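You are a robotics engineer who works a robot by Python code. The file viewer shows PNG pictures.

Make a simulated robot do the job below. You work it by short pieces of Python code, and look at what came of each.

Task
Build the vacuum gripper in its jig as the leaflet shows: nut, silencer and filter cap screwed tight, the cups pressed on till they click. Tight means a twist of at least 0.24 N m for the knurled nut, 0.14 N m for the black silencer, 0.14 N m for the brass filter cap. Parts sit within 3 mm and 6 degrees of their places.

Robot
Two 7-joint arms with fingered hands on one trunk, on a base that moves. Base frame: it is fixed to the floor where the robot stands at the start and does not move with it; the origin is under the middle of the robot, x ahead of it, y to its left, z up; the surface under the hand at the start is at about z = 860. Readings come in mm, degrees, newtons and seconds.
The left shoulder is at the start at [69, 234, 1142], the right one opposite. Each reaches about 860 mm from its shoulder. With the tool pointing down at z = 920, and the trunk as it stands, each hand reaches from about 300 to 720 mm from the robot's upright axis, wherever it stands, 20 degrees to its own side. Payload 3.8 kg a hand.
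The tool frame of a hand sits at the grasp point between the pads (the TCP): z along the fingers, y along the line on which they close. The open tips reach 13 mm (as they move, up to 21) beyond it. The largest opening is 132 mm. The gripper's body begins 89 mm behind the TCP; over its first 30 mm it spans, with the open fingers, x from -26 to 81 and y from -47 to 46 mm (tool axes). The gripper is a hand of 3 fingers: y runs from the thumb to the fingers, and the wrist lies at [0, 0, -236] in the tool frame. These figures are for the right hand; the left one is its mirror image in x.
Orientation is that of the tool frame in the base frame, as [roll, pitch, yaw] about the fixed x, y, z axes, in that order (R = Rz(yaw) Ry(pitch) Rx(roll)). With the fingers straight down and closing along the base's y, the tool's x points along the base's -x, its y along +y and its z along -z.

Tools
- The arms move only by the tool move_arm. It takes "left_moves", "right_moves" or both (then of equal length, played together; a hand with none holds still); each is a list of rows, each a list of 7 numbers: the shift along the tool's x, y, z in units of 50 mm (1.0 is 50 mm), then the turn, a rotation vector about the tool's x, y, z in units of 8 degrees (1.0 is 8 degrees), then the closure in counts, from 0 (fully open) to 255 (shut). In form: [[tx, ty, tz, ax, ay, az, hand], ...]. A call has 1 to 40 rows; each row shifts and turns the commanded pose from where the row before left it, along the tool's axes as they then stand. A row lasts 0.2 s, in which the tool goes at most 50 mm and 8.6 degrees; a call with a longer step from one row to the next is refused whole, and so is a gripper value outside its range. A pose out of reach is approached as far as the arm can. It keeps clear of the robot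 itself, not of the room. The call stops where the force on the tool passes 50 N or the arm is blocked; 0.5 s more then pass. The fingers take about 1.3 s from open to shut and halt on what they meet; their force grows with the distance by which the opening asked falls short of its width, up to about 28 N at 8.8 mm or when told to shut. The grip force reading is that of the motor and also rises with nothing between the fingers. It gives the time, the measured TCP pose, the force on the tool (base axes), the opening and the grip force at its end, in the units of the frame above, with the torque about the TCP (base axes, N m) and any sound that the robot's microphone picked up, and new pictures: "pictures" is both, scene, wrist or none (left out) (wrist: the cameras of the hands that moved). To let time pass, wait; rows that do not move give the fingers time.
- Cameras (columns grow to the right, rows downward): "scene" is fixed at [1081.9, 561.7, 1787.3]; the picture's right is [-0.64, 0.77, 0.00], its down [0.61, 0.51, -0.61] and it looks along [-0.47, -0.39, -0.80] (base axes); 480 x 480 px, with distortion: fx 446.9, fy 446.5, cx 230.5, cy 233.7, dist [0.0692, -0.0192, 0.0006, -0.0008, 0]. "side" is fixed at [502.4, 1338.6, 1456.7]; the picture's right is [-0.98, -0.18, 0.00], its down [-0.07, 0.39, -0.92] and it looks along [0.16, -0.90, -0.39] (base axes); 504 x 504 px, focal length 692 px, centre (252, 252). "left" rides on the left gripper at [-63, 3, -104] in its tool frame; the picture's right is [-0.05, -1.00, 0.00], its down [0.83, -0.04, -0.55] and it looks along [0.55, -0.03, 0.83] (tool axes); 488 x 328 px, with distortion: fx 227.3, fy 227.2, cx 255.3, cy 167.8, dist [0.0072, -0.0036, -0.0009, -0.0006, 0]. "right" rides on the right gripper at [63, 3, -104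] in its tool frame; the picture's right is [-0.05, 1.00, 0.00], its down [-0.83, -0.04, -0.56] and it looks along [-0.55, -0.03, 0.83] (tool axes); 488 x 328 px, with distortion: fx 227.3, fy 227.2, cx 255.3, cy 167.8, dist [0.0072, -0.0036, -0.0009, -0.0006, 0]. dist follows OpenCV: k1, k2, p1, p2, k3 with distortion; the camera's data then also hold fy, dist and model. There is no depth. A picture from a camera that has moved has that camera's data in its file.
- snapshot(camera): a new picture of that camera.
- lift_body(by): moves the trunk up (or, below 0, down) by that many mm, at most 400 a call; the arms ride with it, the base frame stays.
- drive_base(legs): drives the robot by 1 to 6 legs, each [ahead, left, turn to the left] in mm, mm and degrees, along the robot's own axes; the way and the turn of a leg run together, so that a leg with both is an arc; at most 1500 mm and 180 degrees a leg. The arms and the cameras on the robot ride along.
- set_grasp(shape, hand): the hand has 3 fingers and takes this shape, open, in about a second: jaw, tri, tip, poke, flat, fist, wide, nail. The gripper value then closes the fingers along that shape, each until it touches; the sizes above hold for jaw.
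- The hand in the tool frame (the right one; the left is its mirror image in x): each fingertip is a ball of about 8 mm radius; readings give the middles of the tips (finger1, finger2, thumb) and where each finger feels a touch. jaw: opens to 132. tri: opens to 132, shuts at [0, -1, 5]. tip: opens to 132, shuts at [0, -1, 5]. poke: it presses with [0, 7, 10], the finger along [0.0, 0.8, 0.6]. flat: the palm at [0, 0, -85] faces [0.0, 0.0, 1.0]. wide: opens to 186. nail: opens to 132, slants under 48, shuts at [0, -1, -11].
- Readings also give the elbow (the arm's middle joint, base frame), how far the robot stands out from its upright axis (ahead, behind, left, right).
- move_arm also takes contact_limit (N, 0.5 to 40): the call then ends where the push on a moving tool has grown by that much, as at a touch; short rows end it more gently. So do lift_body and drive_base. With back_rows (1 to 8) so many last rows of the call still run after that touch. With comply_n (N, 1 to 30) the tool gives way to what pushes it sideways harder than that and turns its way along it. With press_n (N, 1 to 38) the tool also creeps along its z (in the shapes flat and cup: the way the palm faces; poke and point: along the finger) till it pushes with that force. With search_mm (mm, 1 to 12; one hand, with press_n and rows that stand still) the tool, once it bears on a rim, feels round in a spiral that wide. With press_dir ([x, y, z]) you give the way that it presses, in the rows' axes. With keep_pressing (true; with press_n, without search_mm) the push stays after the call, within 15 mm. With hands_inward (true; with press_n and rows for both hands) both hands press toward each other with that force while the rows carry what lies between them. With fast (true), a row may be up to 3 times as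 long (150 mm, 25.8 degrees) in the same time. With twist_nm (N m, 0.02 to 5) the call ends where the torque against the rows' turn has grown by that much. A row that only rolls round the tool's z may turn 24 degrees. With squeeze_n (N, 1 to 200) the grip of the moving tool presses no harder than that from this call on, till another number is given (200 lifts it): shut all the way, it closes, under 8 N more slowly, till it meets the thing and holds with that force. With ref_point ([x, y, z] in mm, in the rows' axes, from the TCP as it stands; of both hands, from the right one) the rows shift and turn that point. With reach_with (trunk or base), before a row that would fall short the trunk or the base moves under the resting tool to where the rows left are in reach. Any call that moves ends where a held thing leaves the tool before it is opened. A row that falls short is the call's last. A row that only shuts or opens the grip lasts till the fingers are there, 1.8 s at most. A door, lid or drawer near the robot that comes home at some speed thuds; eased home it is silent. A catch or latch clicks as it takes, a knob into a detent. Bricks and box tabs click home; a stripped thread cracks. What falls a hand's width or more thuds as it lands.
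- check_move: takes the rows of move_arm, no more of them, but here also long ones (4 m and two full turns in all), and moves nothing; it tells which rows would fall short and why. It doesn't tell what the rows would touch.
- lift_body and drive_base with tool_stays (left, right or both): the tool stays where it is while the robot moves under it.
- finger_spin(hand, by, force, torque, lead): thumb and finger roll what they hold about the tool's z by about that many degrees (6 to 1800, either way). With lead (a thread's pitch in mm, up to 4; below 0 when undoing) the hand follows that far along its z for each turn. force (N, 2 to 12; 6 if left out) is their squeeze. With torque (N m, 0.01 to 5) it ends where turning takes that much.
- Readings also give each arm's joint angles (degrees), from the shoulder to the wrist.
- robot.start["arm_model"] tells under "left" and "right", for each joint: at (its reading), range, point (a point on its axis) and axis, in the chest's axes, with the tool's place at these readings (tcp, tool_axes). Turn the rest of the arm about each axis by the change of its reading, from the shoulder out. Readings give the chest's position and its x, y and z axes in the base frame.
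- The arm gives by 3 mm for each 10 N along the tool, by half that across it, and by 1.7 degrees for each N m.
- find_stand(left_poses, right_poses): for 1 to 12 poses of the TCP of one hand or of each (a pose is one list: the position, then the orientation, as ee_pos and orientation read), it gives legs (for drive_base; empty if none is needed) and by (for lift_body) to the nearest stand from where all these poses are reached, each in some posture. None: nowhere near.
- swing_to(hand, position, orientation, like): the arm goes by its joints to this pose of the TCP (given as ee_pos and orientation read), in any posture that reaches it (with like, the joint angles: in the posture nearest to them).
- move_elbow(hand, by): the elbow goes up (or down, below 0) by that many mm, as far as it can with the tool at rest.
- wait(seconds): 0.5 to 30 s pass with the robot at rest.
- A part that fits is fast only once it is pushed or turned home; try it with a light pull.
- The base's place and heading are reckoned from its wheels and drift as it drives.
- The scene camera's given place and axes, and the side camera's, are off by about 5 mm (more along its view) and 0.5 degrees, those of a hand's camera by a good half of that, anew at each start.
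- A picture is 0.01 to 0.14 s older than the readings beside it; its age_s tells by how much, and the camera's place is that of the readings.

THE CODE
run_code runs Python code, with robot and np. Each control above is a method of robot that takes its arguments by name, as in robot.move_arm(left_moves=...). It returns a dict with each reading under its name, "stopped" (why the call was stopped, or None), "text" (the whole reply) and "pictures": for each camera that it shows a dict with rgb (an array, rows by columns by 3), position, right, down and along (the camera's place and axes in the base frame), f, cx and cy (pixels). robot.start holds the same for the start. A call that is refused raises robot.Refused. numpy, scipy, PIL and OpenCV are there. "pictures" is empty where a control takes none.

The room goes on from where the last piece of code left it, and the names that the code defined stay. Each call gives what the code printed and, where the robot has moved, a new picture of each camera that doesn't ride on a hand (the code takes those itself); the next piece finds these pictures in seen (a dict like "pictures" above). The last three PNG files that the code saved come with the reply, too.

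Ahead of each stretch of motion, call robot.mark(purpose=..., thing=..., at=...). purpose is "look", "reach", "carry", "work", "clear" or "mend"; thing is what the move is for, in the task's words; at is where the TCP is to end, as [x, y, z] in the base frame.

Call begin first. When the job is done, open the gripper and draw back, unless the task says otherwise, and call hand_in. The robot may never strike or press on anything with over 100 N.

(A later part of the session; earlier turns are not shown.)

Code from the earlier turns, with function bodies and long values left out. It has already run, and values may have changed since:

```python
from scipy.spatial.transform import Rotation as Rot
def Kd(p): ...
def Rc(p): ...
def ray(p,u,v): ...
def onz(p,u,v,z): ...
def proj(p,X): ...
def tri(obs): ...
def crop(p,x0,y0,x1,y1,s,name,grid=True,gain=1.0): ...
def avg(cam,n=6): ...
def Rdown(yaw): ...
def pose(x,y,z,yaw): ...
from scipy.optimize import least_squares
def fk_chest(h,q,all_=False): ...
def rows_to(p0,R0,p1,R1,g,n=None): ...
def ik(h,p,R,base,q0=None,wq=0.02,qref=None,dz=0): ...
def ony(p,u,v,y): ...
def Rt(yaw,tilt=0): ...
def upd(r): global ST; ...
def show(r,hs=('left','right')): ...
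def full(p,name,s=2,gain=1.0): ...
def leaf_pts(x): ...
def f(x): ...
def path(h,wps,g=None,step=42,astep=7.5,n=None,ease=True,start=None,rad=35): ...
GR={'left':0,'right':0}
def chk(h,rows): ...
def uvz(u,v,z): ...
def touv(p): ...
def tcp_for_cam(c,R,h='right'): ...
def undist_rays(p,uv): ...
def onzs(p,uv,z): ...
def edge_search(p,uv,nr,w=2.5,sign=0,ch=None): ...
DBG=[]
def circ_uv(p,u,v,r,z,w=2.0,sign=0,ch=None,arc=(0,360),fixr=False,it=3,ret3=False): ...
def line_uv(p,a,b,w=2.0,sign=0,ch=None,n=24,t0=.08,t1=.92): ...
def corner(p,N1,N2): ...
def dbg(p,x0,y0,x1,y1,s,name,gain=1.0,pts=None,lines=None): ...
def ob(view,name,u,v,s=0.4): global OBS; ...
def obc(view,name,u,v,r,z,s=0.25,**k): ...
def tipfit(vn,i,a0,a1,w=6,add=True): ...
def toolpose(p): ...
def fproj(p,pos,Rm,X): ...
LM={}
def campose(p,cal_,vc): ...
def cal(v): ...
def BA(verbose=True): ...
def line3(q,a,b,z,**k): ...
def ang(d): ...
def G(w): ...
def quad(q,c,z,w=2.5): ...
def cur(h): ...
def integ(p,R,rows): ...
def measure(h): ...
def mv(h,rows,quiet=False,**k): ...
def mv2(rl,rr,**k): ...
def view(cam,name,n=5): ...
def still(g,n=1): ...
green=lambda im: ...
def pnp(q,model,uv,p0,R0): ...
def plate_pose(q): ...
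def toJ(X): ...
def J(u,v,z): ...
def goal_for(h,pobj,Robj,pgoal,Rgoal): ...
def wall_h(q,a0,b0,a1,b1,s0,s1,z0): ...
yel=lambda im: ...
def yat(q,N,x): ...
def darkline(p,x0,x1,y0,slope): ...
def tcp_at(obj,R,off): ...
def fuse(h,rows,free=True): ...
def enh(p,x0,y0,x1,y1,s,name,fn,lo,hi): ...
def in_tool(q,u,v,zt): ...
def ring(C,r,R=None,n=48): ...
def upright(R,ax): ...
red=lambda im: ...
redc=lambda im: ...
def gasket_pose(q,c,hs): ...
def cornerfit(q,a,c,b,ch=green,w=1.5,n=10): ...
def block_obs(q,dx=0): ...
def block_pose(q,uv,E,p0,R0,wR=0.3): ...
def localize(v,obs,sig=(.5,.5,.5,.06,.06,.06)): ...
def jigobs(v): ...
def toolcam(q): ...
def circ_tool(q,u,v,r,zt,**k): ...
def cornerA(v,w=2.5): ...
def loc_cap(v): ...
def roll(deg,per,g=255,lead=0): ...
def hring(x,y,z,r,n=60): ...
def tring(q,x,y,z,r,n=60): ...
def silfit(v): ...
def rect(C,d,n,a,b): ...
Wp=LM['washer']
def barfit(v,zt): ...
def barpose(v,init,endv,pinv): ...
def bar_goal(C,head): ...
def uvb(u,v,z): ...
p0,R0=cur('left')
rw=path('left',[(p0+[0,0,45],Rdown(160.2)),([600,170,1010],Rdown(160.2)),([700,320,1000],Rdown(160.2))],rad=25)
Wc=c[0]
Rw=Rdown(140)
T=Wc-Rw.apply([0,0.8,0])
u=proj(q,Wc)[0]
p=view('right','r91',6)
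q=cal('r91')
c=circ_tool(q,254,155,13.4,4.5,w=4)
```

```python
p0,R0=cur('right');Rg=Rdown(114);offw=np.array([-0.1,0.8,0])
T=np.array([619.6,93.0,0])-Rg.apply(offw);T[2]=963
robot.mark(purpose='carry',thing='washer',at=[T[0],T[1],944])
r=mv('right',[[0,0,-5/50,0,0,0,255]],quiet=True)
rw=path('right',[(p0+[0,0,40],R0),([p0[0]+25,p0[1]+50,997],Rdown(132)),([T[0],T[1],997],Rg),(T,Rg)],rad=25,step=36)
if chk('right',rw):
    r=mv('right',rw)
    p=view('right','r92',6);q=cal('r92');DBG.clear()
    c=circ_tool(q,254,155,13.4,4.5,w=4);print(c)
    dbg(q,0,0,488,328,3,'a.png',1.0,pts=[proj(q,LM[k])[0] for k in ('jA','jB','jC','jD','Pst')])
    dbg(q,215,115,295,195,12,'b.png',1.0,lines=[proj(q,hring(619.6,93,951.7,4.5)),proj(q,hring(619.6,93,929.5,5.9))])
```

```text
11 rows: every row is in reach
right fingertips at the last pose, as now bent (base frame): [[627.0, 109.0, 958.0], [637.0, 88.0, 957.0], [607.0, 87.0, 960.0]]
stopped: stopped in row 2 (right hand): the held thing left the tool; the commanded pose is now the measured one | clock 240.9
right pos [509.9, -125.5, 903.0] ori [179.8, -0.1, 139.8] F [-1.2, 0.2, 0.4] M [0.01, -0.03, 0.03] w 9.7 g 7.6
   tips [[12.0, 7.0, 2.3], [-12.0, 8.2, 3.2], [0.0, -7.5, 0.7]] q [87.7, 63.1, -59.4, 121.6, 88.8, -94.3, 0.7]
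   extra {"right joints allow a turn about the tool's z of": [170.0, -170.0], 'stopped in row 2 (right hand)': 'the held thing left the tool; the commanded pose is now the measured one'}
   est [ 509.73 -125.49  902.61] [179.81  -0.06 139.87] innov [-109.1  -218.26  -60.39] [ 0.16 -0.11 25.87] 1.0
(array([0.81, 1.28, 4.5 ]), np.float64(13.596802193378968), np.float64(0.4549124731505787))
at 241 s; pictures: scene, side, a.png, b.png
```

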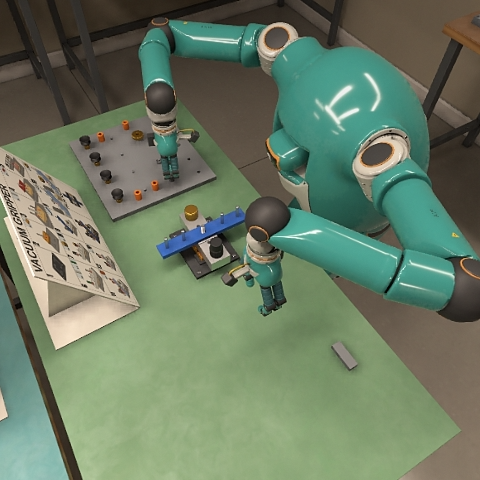

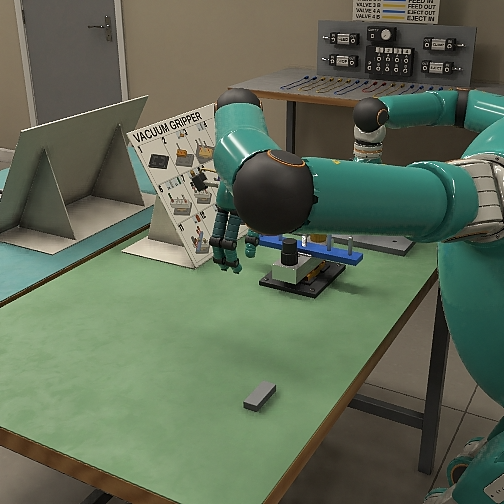

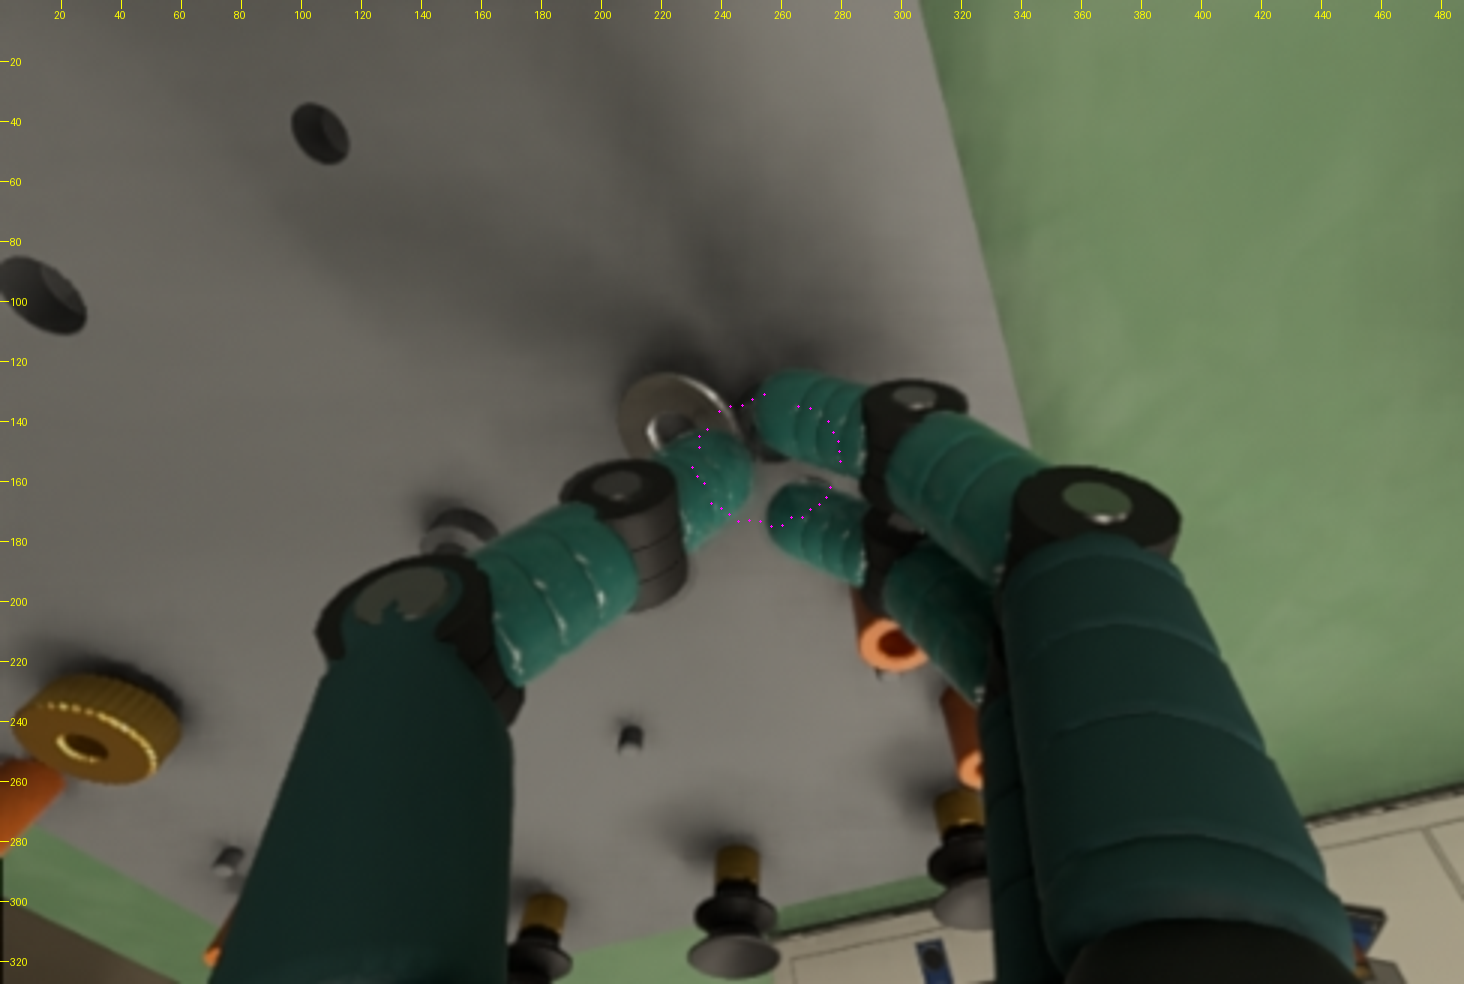

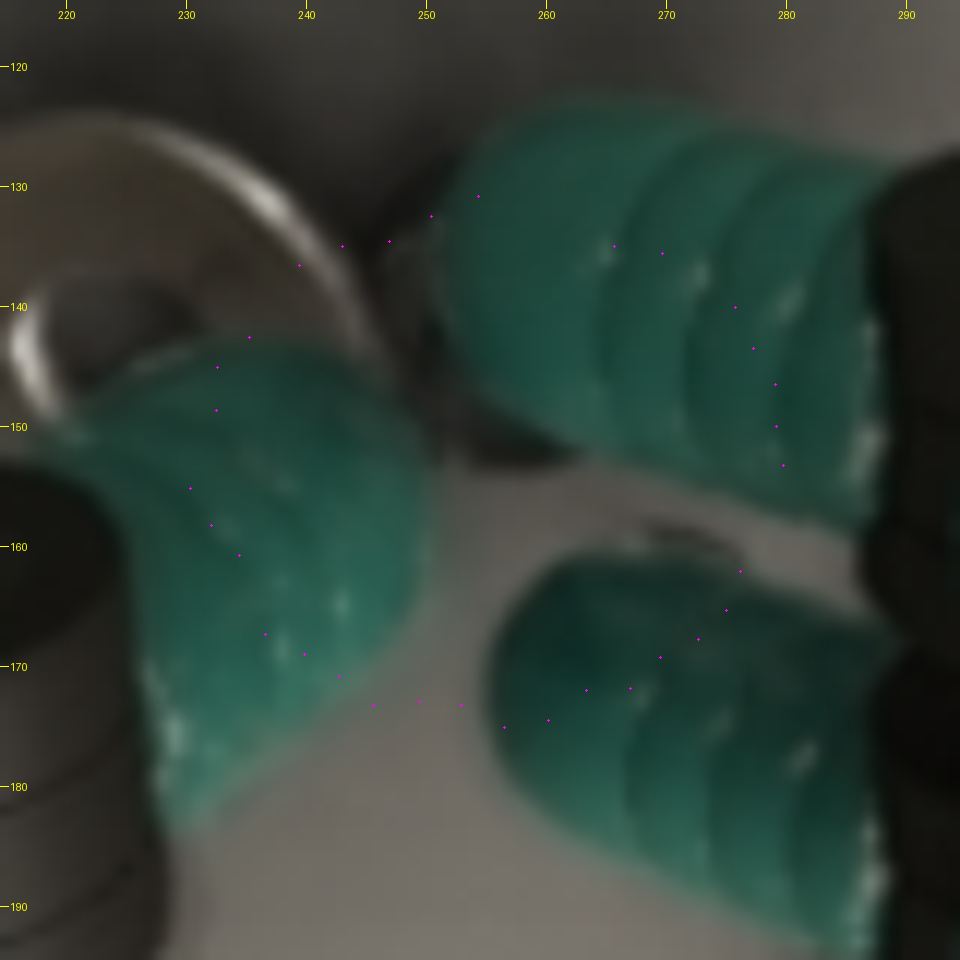

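```python
p0,R0=cur('right')
robot.mark(purpose='mend',thing='washer',at=[p0[0]-8,p0[1]-10,925])
r=mv('right',path('right',[(p0+[-8,-10,24],Rdown(140))],g=G(44),n=3)+still(G(44),1))
p=view('right','r93',8);q=cal('r93');DBG.clear()
dbg(q,190,80,320,190,10,'a.png',1.8)
p=view('side','s93',10); crop(p,335,205,395,255,14,'b.png',gain=1.3)
p=view('scene','c93',10); crop(p,145,155,205,205,14,'c.png',gain=1.3)
```

```text
stopped: None | clock 242.4
right pos [502.1, -135.2, 926.0] ori [179.8, -0.1, 139.8] F [0.0, -0.4, -0.7] M [-0.04, 0.01, -0.01] w 43.9 g 0.0
   tips [[12.5, 30.5, 5.4], [-12.4, 30.1, 5.9], [-0.4, -32.1, 4.2]] q [88.9, 66.2, -57.0, 122.6, 92.5, -95.8, -0.5]
   extra {"right joints allow a turn about the tool's z of": [170.0, -170.0]}
   est [ 502.11 -135.53  926.48] [179.91  -0.07 139.95] innov [ 0.7  -0.06 -0.24] [ 0.21 -0.   -0.09] 0.55
at 242 s; pictures: scene, side, a.png, b.png, c.png
```

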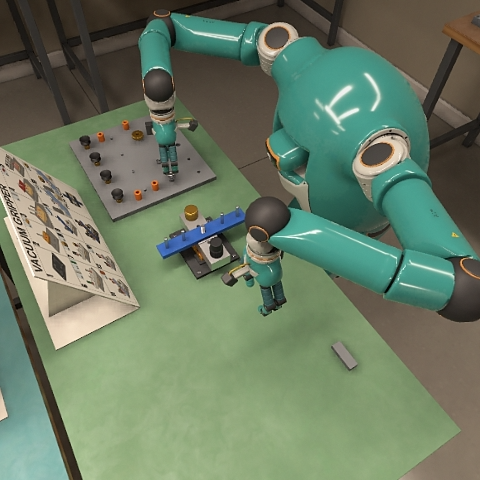

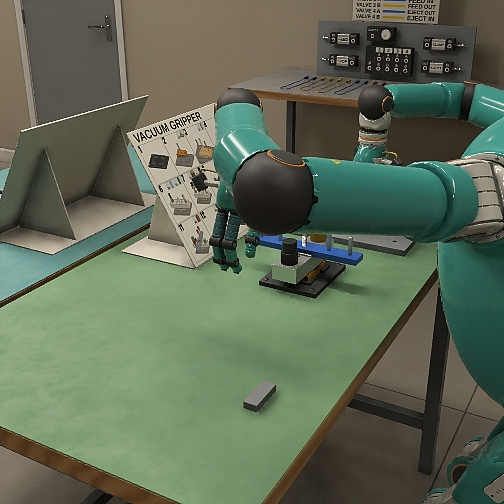

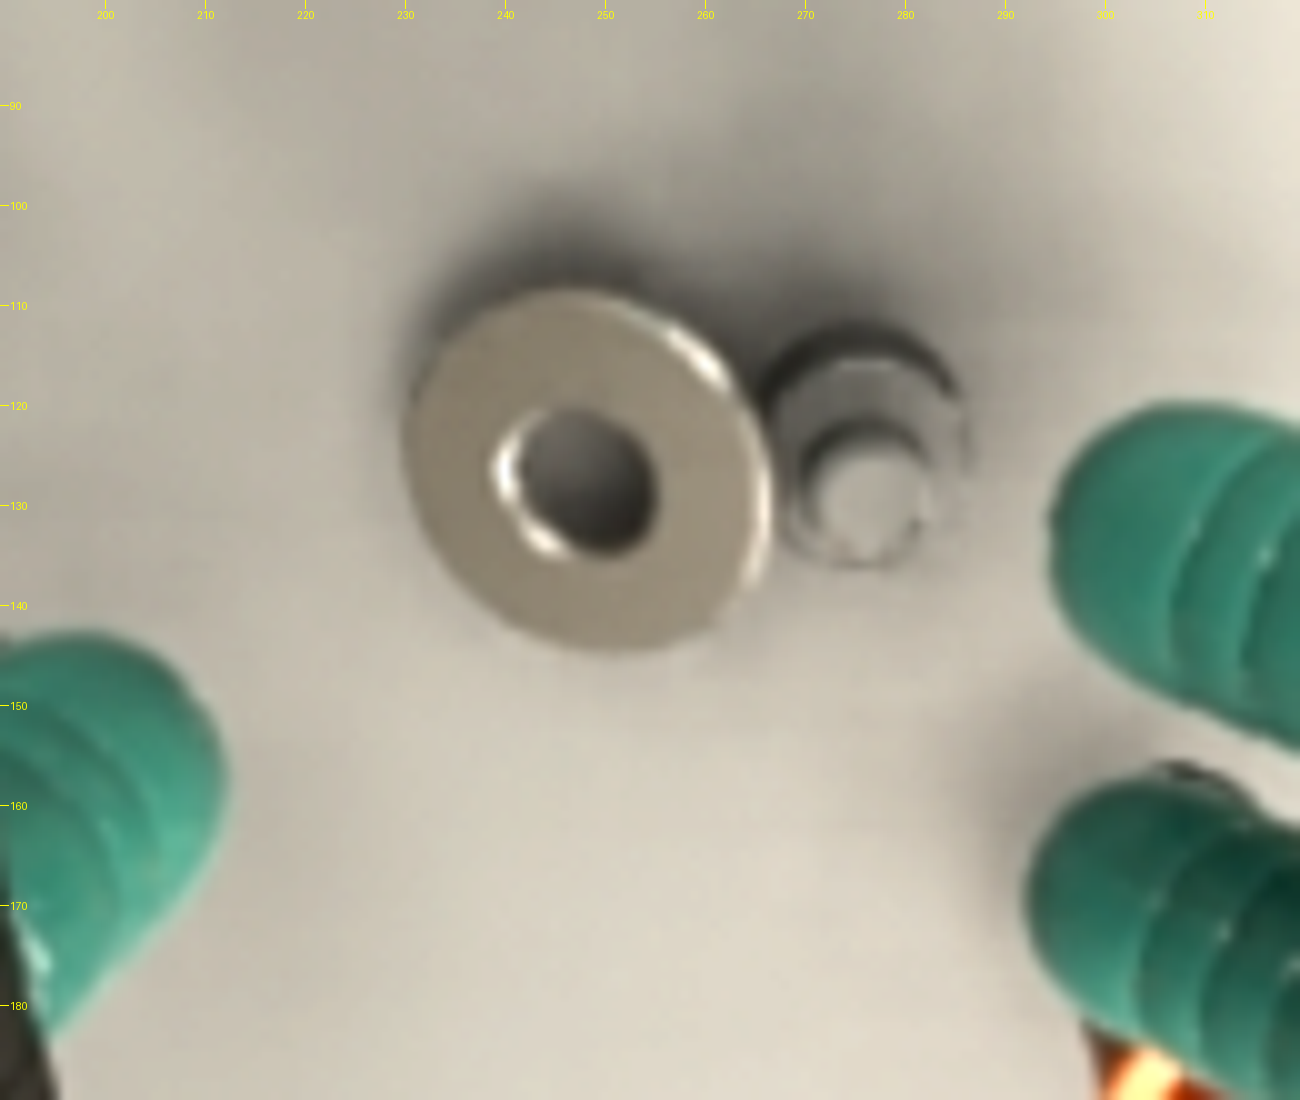

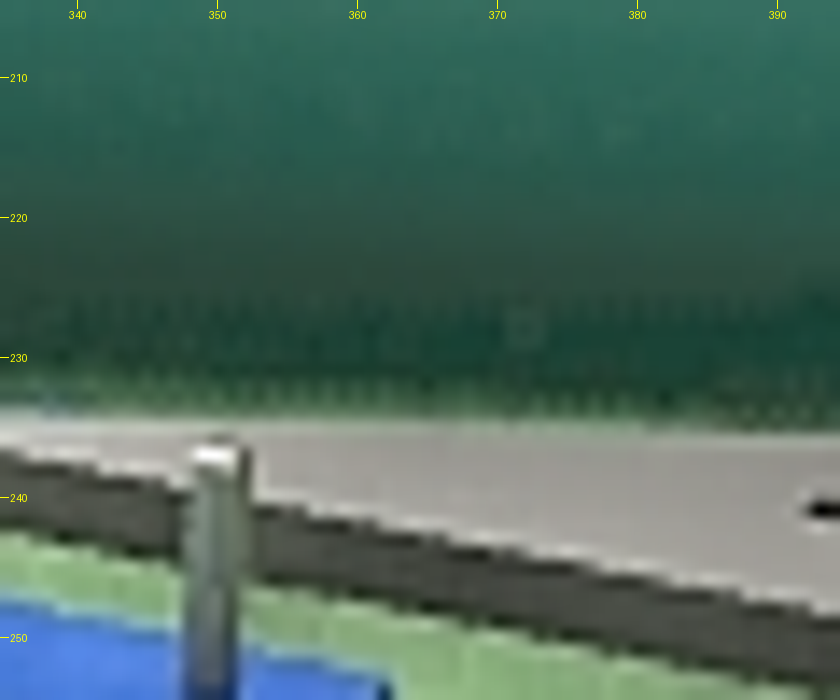

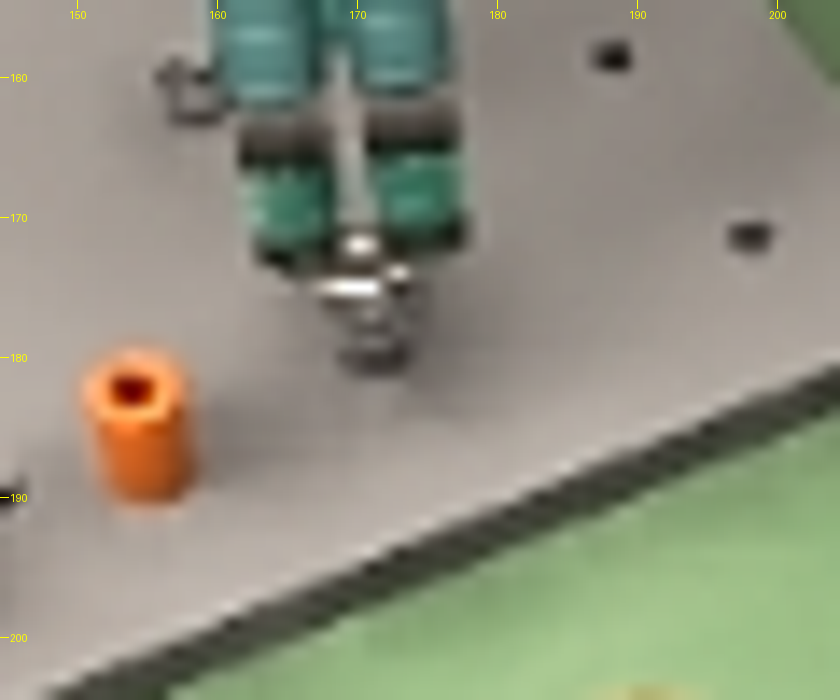

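```python
q=cal('r93');DBG.clear()
def circ3(q,x0,rs,w=2.5,ch=None,fixz=None):
    x=np.array(x0,float)
    def P(x,r,n=36):
        a=np.linspace(0,2*np.pi,n,endpoint=False);return x[:3]+Rot.from_rotvec(np.radians([x[3],x[4],0])).apply(np.c_[r*np.cos(a),r*np.sin(a),0*a])
    for it in range(5):
        obs=[];DBG.clear()
        for r in rs:
            uv=proj(q,P(x,r));tn=np.roll(uv,-1,0)-np.roll(uv,1,0);nr=np.c_[tn[:,1],-tn[:,0]];nr/=np.linalg.norm(nr,axis=1)[:,None]
            e,s=edge_search(q,uv,nr,w if it<2 else 1.5,0,ch);obs.append((r,e,nr,np.clip(s/np.median(s),0,1)));DBG.append((id(q['rgb']),e))
        s=least_squares(lambda y:np.concatenate([((proj(q,P(y,r))-e)*nr).sum(1)*wt for r,e,nr,wt in obs]+[[(y[2]-fixz)*2 if fixz else 0]]),x,loss='soft_l1',f_scale=.3);x=s.x
    return x,np.sqrt(np.mean(s.fun**2))
C=onz(q,248,126.5,882);print(C)
x,e=circ3(q,[*C,13,-13],[13.5],fixz=882);print(x,e)
n=Rot.from_rotvec(np.radians([x[3],x[4],0])).apply([0,0,1]);print('normal',n,np.degrees(np.arccos(n[2])),np.degrees(np.arctan2(n[1],n[0])))
WX=x
dbg(q,220,95,295,155,14,'a.png',1.8)
print('ped',circ_uv(q,276,126,7.5,883.5,w=2,ret3=True),circ_uv(q,276.3,129.5,4.3,888.5,w=2,ret3=True))
r=upd(robot.set_grasp(shape='nail',hand='right'));print(r['text'])
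```

```text
[ 499.25 -138.3   882.  ]
[ 499.77 -138.82  882.01    8.91  -11.15] 0.3541712286776853
normal [-0.19 -0.15  0.97] 14.272156499759127 -141.37178563966503
ped (array([ 512.04, -123.41,  883.5 ]), np.float64(8.107412963819533), np.float64(0.2054690824723604)) (array([ 512.15, -123.15,  888.5 ]), np.float64(3.6612448689288066), np.float64(0.3305568247303742))
clock: 243.3
left_ee_pos: [699.9, 319.0, 997.1]
left_orientation: [-179.7, -0.2, 160.3]
left_ft_force: [-0.5, -0.3, 0.0]
left_moment: [-0.03, 0.04, 0.01]
left_gripper_width: 43.3
left_grip_force: 0.0
left_shape: jaw
left_fingertips: [[-12.3, 29.1, 5.3], [11.6, 29.9, 5.0], [-0.4, -32.3, 5.5]]
left_joint angles: [82.4, 98.8, -47.2, 124.4, -72.7, 93.4, -33.0]
left_elbow: [604.3, 604.2, 1208.5]
right_ee_pos: [502.4, -135.0, 926.0]
right_orientation: [179.9, -0.1, 139.8]
right_ft_force: [-0.1, -0.8, -0.2]
right_moment: [0.01, 0.01, 0.01]
right_gripper_width: 131.2
right_grip_force: 0.1
right_shape: nail
right_fingertips: [[11.2, 72.0, 5.9], [-12.4, 72.6, 5.7], [-1.0, -73.5, 4.3]]
right_joint angles: [89.0, 66.2, -57.0, 122.6, 92.5, -95.8, -0.5]
right_elbow: [286.5, -342.7, 1131.0]
trunk travel left (down, up): [-427.0, 54.0]
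robot x, y, heading: [211.3, 198.4, -27.1]
stands out: [467.0, 280.0, 609.0, 517.0]
chest position: [233.6, 189.2, 1131.4]
chest axes: [[0.8405, -0.4249, -0.3362], [0.4511, 0.8925, 0.0], [0.3, -0.1517, 0.9418]]
at 243 s; pictures: scene, side, a.png
```

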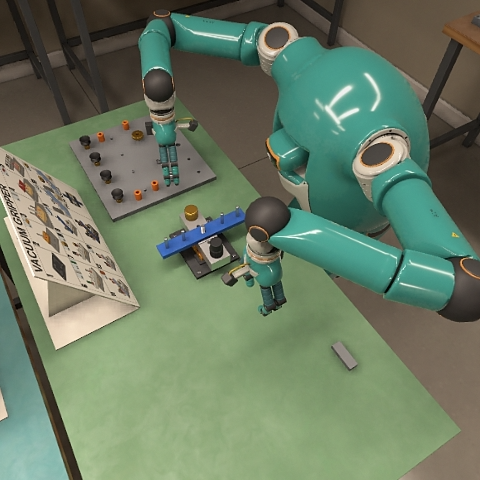

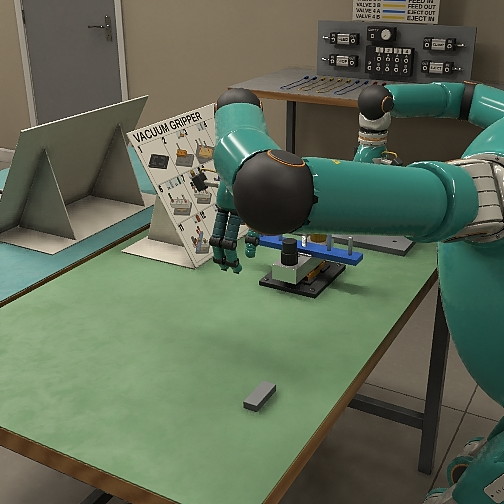

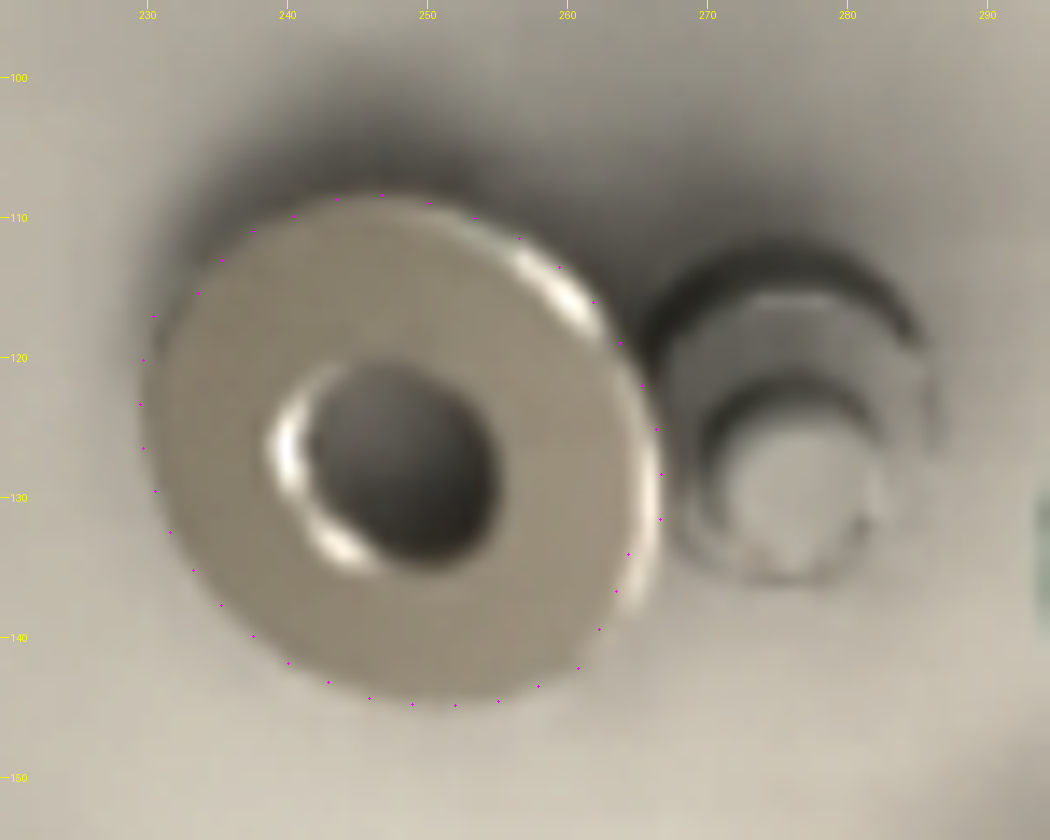

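```python
GR['right']=0.0
Rw=Rdown(231);Wc=np.array([499.8,-138.8,882])
robot.mark(purpose='mend',thing='washer',at=[Wc[0],Wc[1],885])
rw=path('right',[([Wc[0]-1,Wc[1]-1,922],Rdown(185)),([Wc[0]-1,Wc[1]-1.3,908],Rw)],g=G(38),astep=8.3,ease=False)
r=mv('right',rw)
p=view('right','r94',8);q=cal('r94');DBG.clear()
x,e=circ3(q,WX,[13.5],fixz=882,w=3.5);print(x,e)
dbg(q,130,80,380,260,5,'a.png',1.5)
p=view('scene','c94',10); crop(p,140,145,205,205,14,'c.png',gain=1.3)
```

```text
stopped: None | clock 246.0
right pos [499.7, -140.4, 907.7] ori [-179.9, -0.1, -129.0] F [-0.4, 0.2, 0.9] M [0.05, -0.01, -0.01] w 39.7 g 0.1
   tips [[11.9, 26.5, -11.0], [-12.3, 26.6, -11.0], [0.4, -28.4, -11.9]] q [85.9, 66.0, -57.4, 123.0, 89.5, -94.9, -92.3]
   extra {"right joints allow a turn about the tool's z of": [260.0, -80.0]}
   est [ 499.49 -140.19  907.64] [-179.95   -0.09 -128.97] innov [ 0.76 -0.11 -0.4 ] [-0.11  0.02  0.03] 0.9
[ 500.3  -140.51  881.94    6.68  -19.44] 0.16720491578686364
at 246 s; pictures: scene, side, a.png, c.png
```

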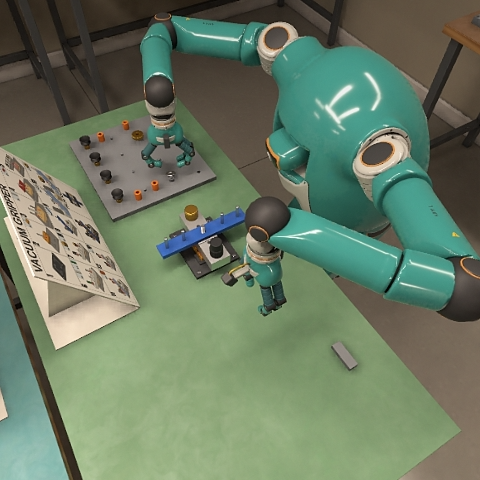

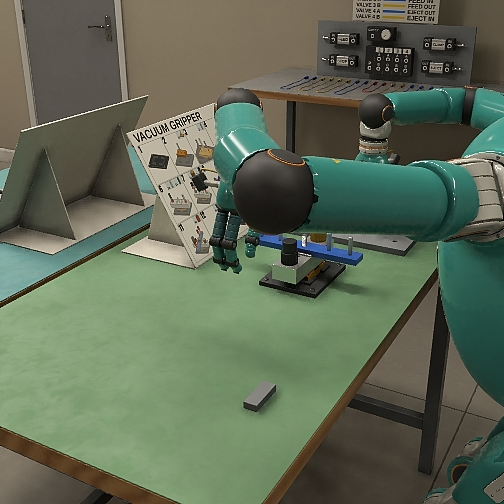

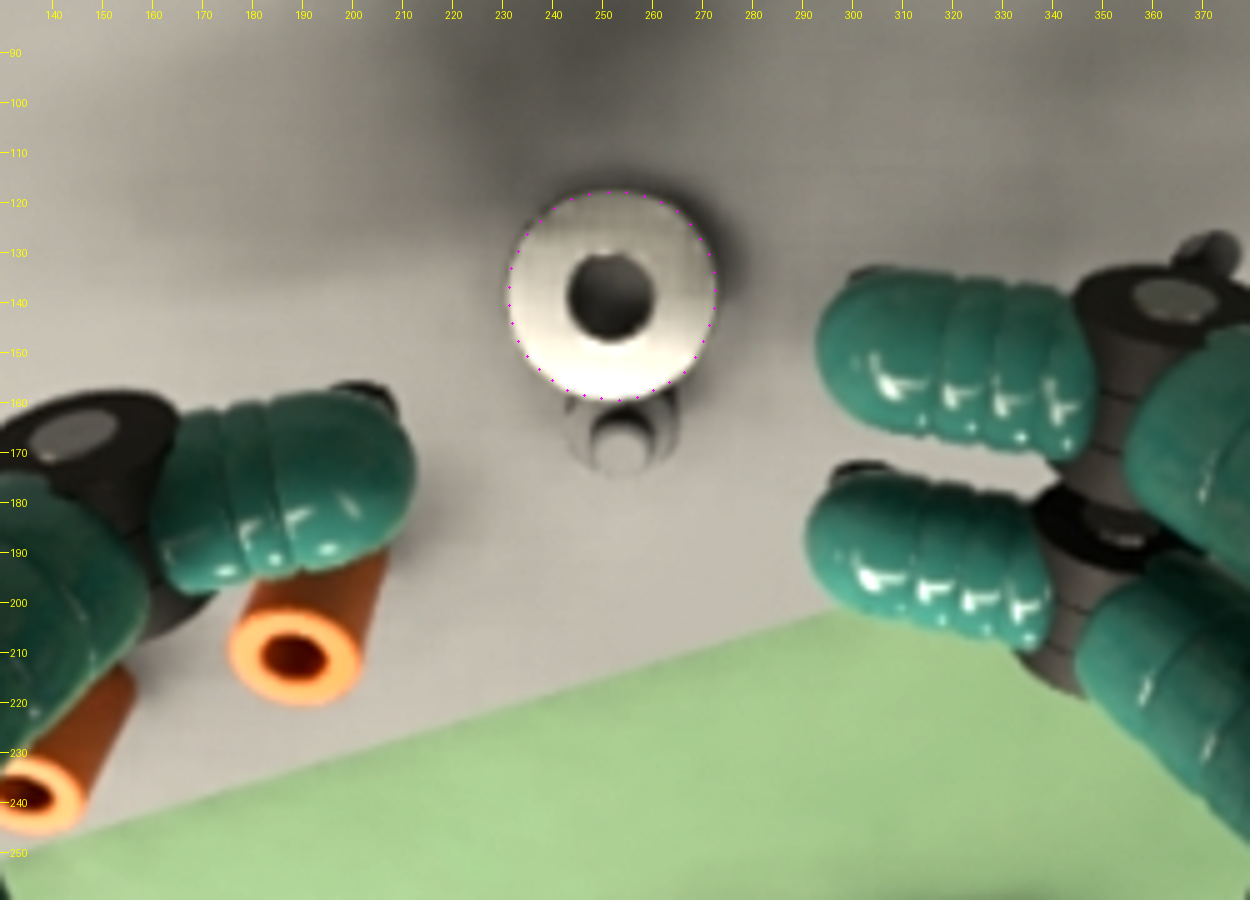

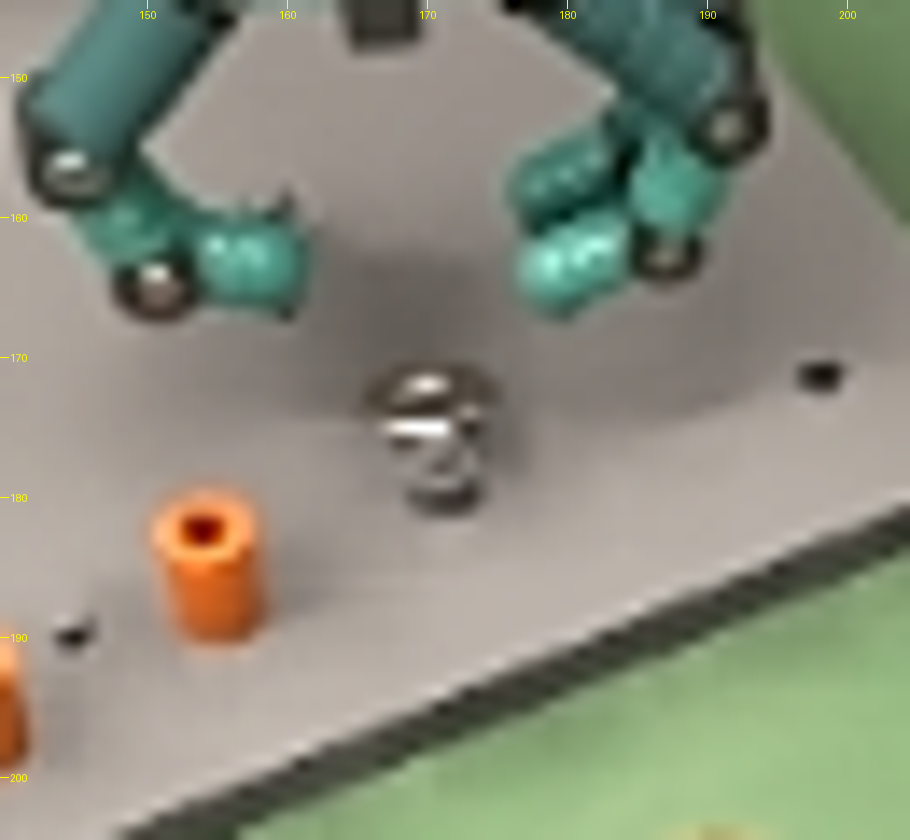

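```python
Wc=np.array([500.1,-140.0,882]);Rw=Rdown(231)
T=Wc+Rw.apply([1.0,-0.8,0])
r=mv('right',path('right',[([T[0],T[1],885],Rw)],g=G(36),n=3))
r=mv('right',[[0,0,2/50,0,0,0,G(36)]]*6,contact_limit=2.5)
p=view('right','r95',8);q=cal('r95');DBG.clear()
x,e=circ3(q,x,[13.5],fixz=882,w=3.5);print(x,e,q['tp'][1].inv().apply(x[:3]-q['tp'][0]))
dbg(q,160,110,350,240,7,'a.png',1.3)
```

```text
stopped: None | clock 247.0
right pos [499.6, -140.3, 885.5] ori [-179.9, -0.2, -129.0] F [0.0, -0.3, 0.0] M [-0.01, 0.04, 0.02] w 35.8 g 0.0
   tips [[11.4, 25.4, -10.1], [-12.4, 26.2, -9.8], [0.0, -27.0, -11.9]] q [83.6, 65.3, -58.8, 122.7, 86.4, -93.2, -92.5]
   extra {"right joints allow a turn about the tool's z of": [260.0, -80.0]}
   est [ 499.43 -140.77  885.37] [-179.95   -0.13 -129.01] innov [-1.2   0.93  0.67] [-0.25  0.07 -0.03] 0.55
stopped: None | clock 248.6
right pos [500.4, -140.8, 873.7] ori [-179.8, -0.2, -129.0] F [0.6, 1.0, -0.4] M [0.01, -0.03, 0.0] w 35.8 g 0.0
   tips [[11.4, 25.4, -10.1], [-12.4, 26.2, -9.8], [0.0, -27.0, -11.9]] q [82.3, 64.9, -59.6, 122.5, 84.6, -92.2, -92.7]
   extra {"right joints allow a turn about the tool's z of": [270.0, -80.0]}
   est [ 499.57 -140.95  873.66] [-179.93   -0.17 -129.02] innov [ 0.27 -0.27  0.52] [-0.08  0.03 -0.01] 0.55
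[ 500.33 -140.25  882.02   14.12  -13.68] 0.19541920382270572 [-0.99 -0.15 -8.37]
at 249 s; pictures: scene, side, a.png
```

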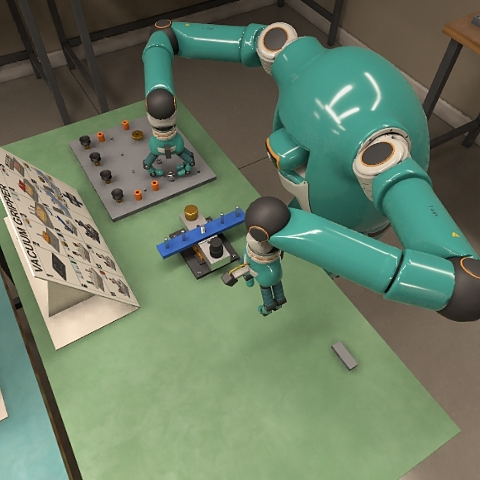

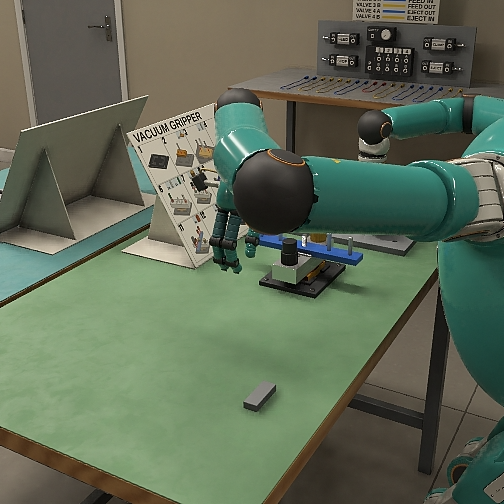

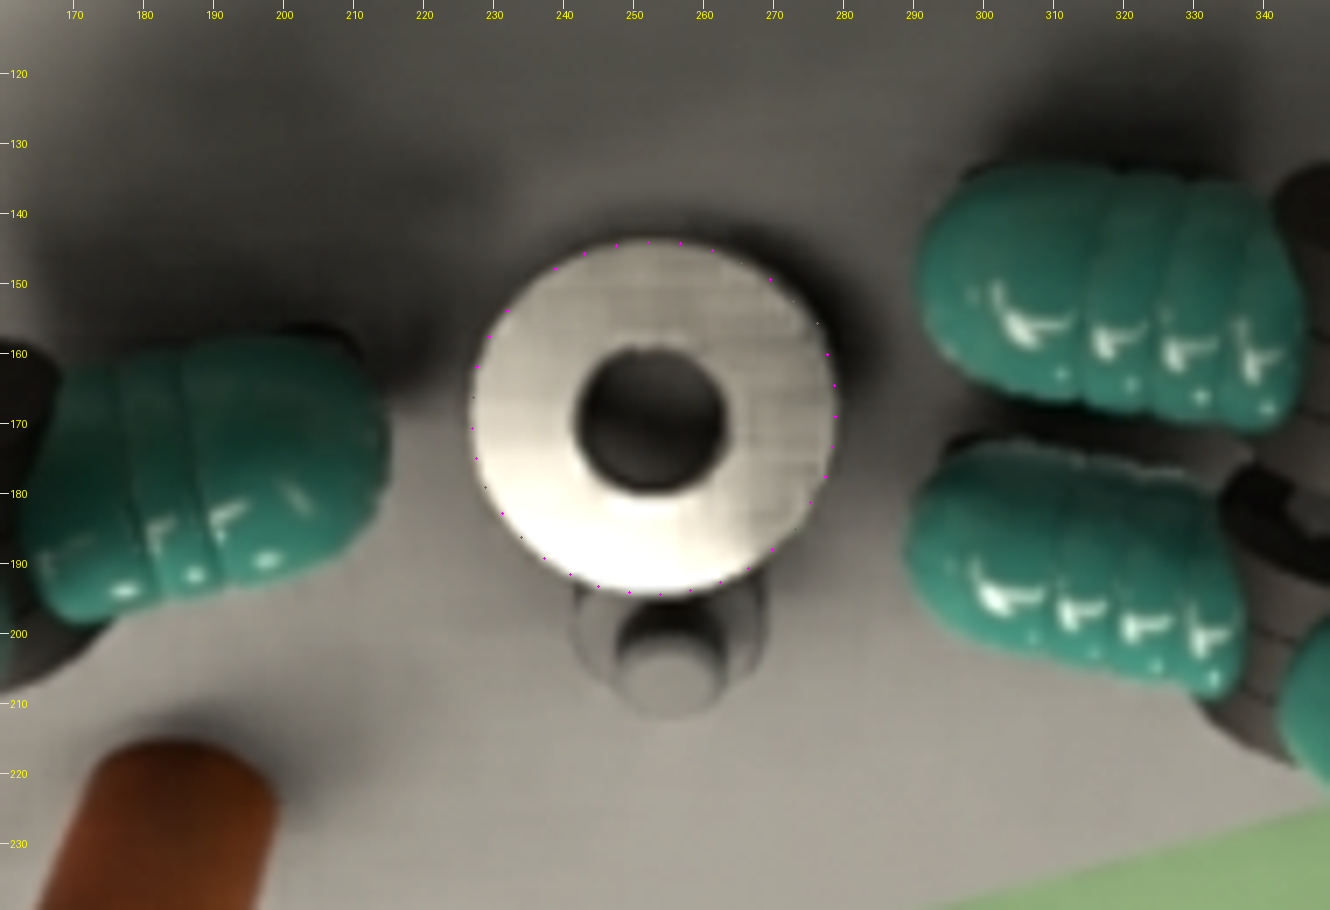

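```python
r=mv('right',still(G(23.5),2),squeeze_n=2)
p=view('right','r96',6);dbg(cal('r96'),190,120,320,220,8,'a.png',1.3)
r=mv('right',[[2.7/50,0,0,0,0,0,G(23.5)]]*3)
p=view('right','r97',6);dbg(cal('r97'),190,120,320,220,8,'b.png',1.3)
```

```text
stopped: None | clock 249.9
right pos [500.5, -140.7, 873.9] ori [-179.8, -0.2, -129.0] F [0.3, 0.4, 0.4] M [0.02, -0.01, -0.03] w 24.6 g 0.0
   tips [[11.8, 20.6, -11.5], [-12.7, 20.3, -10.3], [-0.4, -22.2, -11.5]] q [82.3, 64.9, -59.6, 122.5, 84.6, -92.2, -92.7]
   extra {'left_mean force': [-0.01, 0.08, -0.09], 'right_mean force': [-0.07, 0.01, -0.02], "right joints allow a turn about the tool's z of": [270.0, -80.0]}
   est [ 499.64 -140.96  873.81] [-179.93   -0.18 -129.02] innov [ 0.18 -0.02  0.44] [-0.03  0.   -0.  ] 0.35
stopped: None | clock 250.8
right pos [495.1, -146.5, 873.0] ori [-179.8, -0.2, -129.0] F [0.5, -0.6, 0.6] M [0.01, 0.01, 0.02] w 25.4 g 0.0
   tips [[11.7, 20.5, -10.6], [-12.1, 21.2, -11.6], [-0.4, -22.2, -11.5]] q [81.7, 66.3, -59.3, 123.1, 84.8, -91.8, -93.5]
   extra {"right joints allow a turn about the tool's z of": [270.0, -80.0]}
   est [ 495.   -146.63  873.33] [-179.88   -0.21 -129.01] innov [ 0.84  1.12 -0.91] [-0.1  -0.03  0.02] 0.55
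at 251 s; pictures: scene, side, a.png, b.png
```

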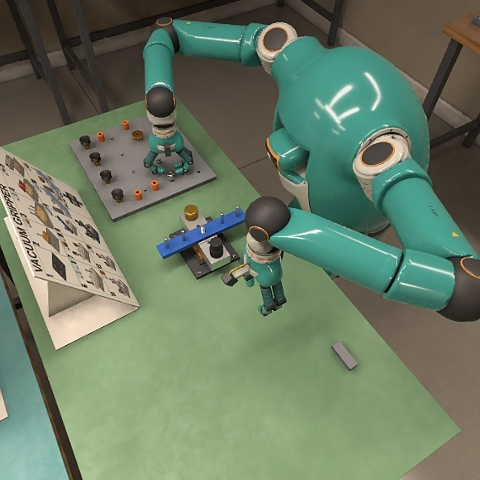

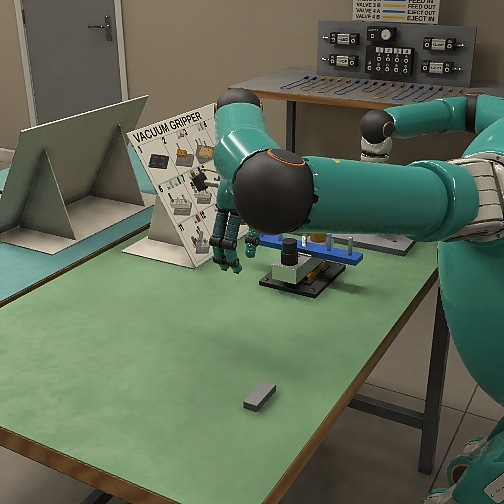

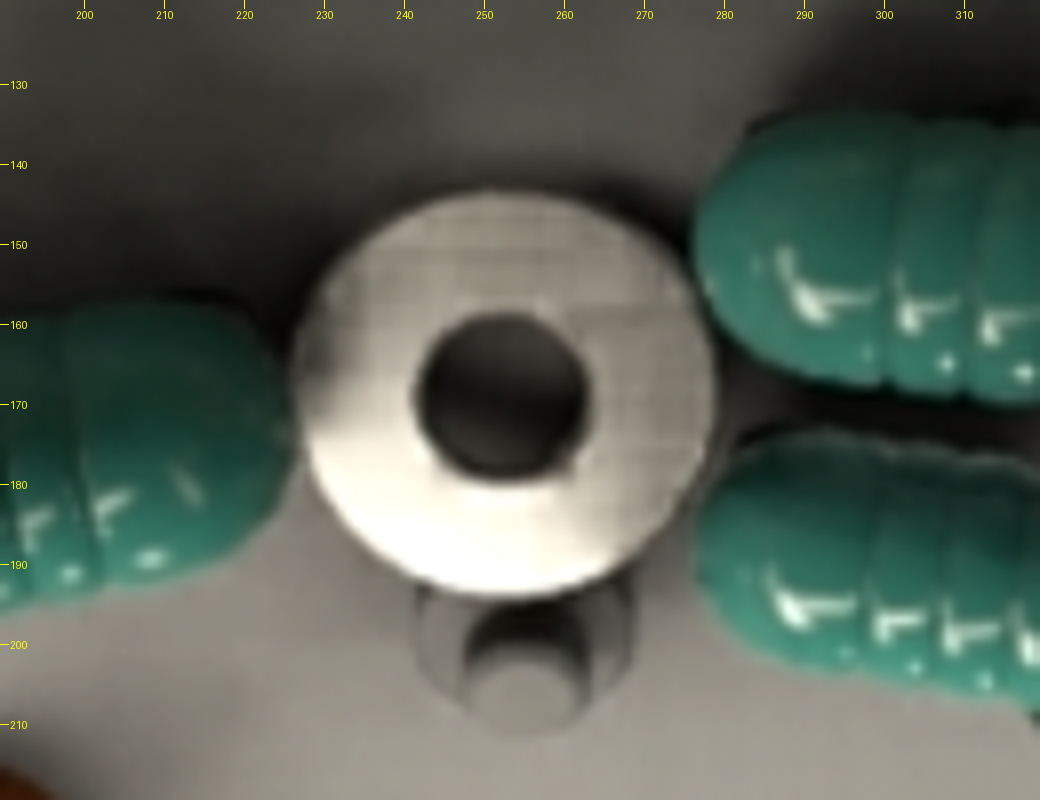

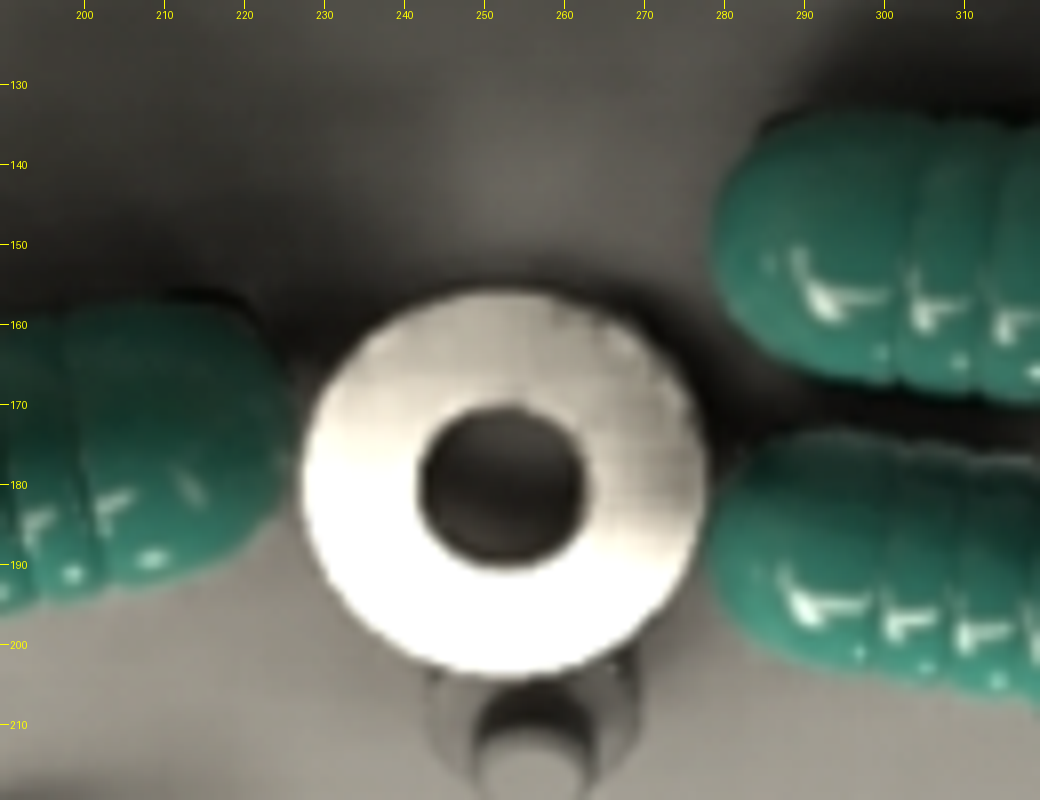

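```python
r=mv('right',still(G(17),3),squeeze_n=2.5)
p=view('right','r98',6);dbg(cal('r98'),190,120,320,220,8,'a.png',1.3)
r=mv('right',[[2.5/50,0,0,0,0,0,G(17)]]*3)
p=view('right','r99',6);dbg(cal('r99'),190,120,320,220,8,'b.png',1.3)
```

```text
stopped: None | clock 252.2
right pos [495.2, -146.5, 873.0] ori [-179.8, -0.2, -129.0] F [-0.1, -0.2, 0.2] M [0.01, -0.03, -0.06] w 21.8 g 2.1
   tips [[12.1, 18.0, -11.6], [-11.8, 18.9, -10.7], [1.1, -19.2, -11.8]] q [81.7, 66.3, -59.3, 123.1, 84.8, -91.8, -93.5]
   extra {'left_mean force': [0.26, 0.21, -0.1], 'right_mean force': [0.01, -0.04, 0.1], 'right_touch': [None, [-11.3, 12.5, -9.3], [-5.2, -13.9, -3.6]], "right joints allow a turn about the tool's z of": [270.0, -80.0]}
   est [ 495.18 -146.44  873.19] [-179.86   -0.22 -129.01] innov [ 0.52  0.55 -0.41] [-0.05 -0.01  0.01] 0.35
stopped: stopped in row 3 (right hand): the held thing left the tool; the commanded pose is now the measured one | clock 253.4
right pos [492.2, -152.2, 873.7] ori [-179.9, -0.2, -129.0] F [-0.2, -0.5, 1.4] M [0.0, -0.01, 0.01] w 19.5 g 2.3
   tips [[12.7, 16.8, -11.9], [-12.2, 18.3, -11.3], [0.2, -18.3, -12.6]] q [81.2, 67.4, -59.0, 123.5, 85.0, -91.5, -94.3]
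   extra {'right_touch': [None, [-11.3, 12.9, -5.2], [-4.5, -11.7, -5.0]], "right joints allow a turn about the tool's z of": [270.0, -70.0], 'stopped in row 3 (right hand)': 'the held thing left the tool; the commanded pose is now the measured one'}
   est [ 491.3  -151.91  873.39] [-179.91   -0.2  -129.01] innov [0.84 0.36 0.18] [ 0.05  0.02 -0.  ] 1.0
at 253 s; pictures: scene, side, a.png, b.png
```

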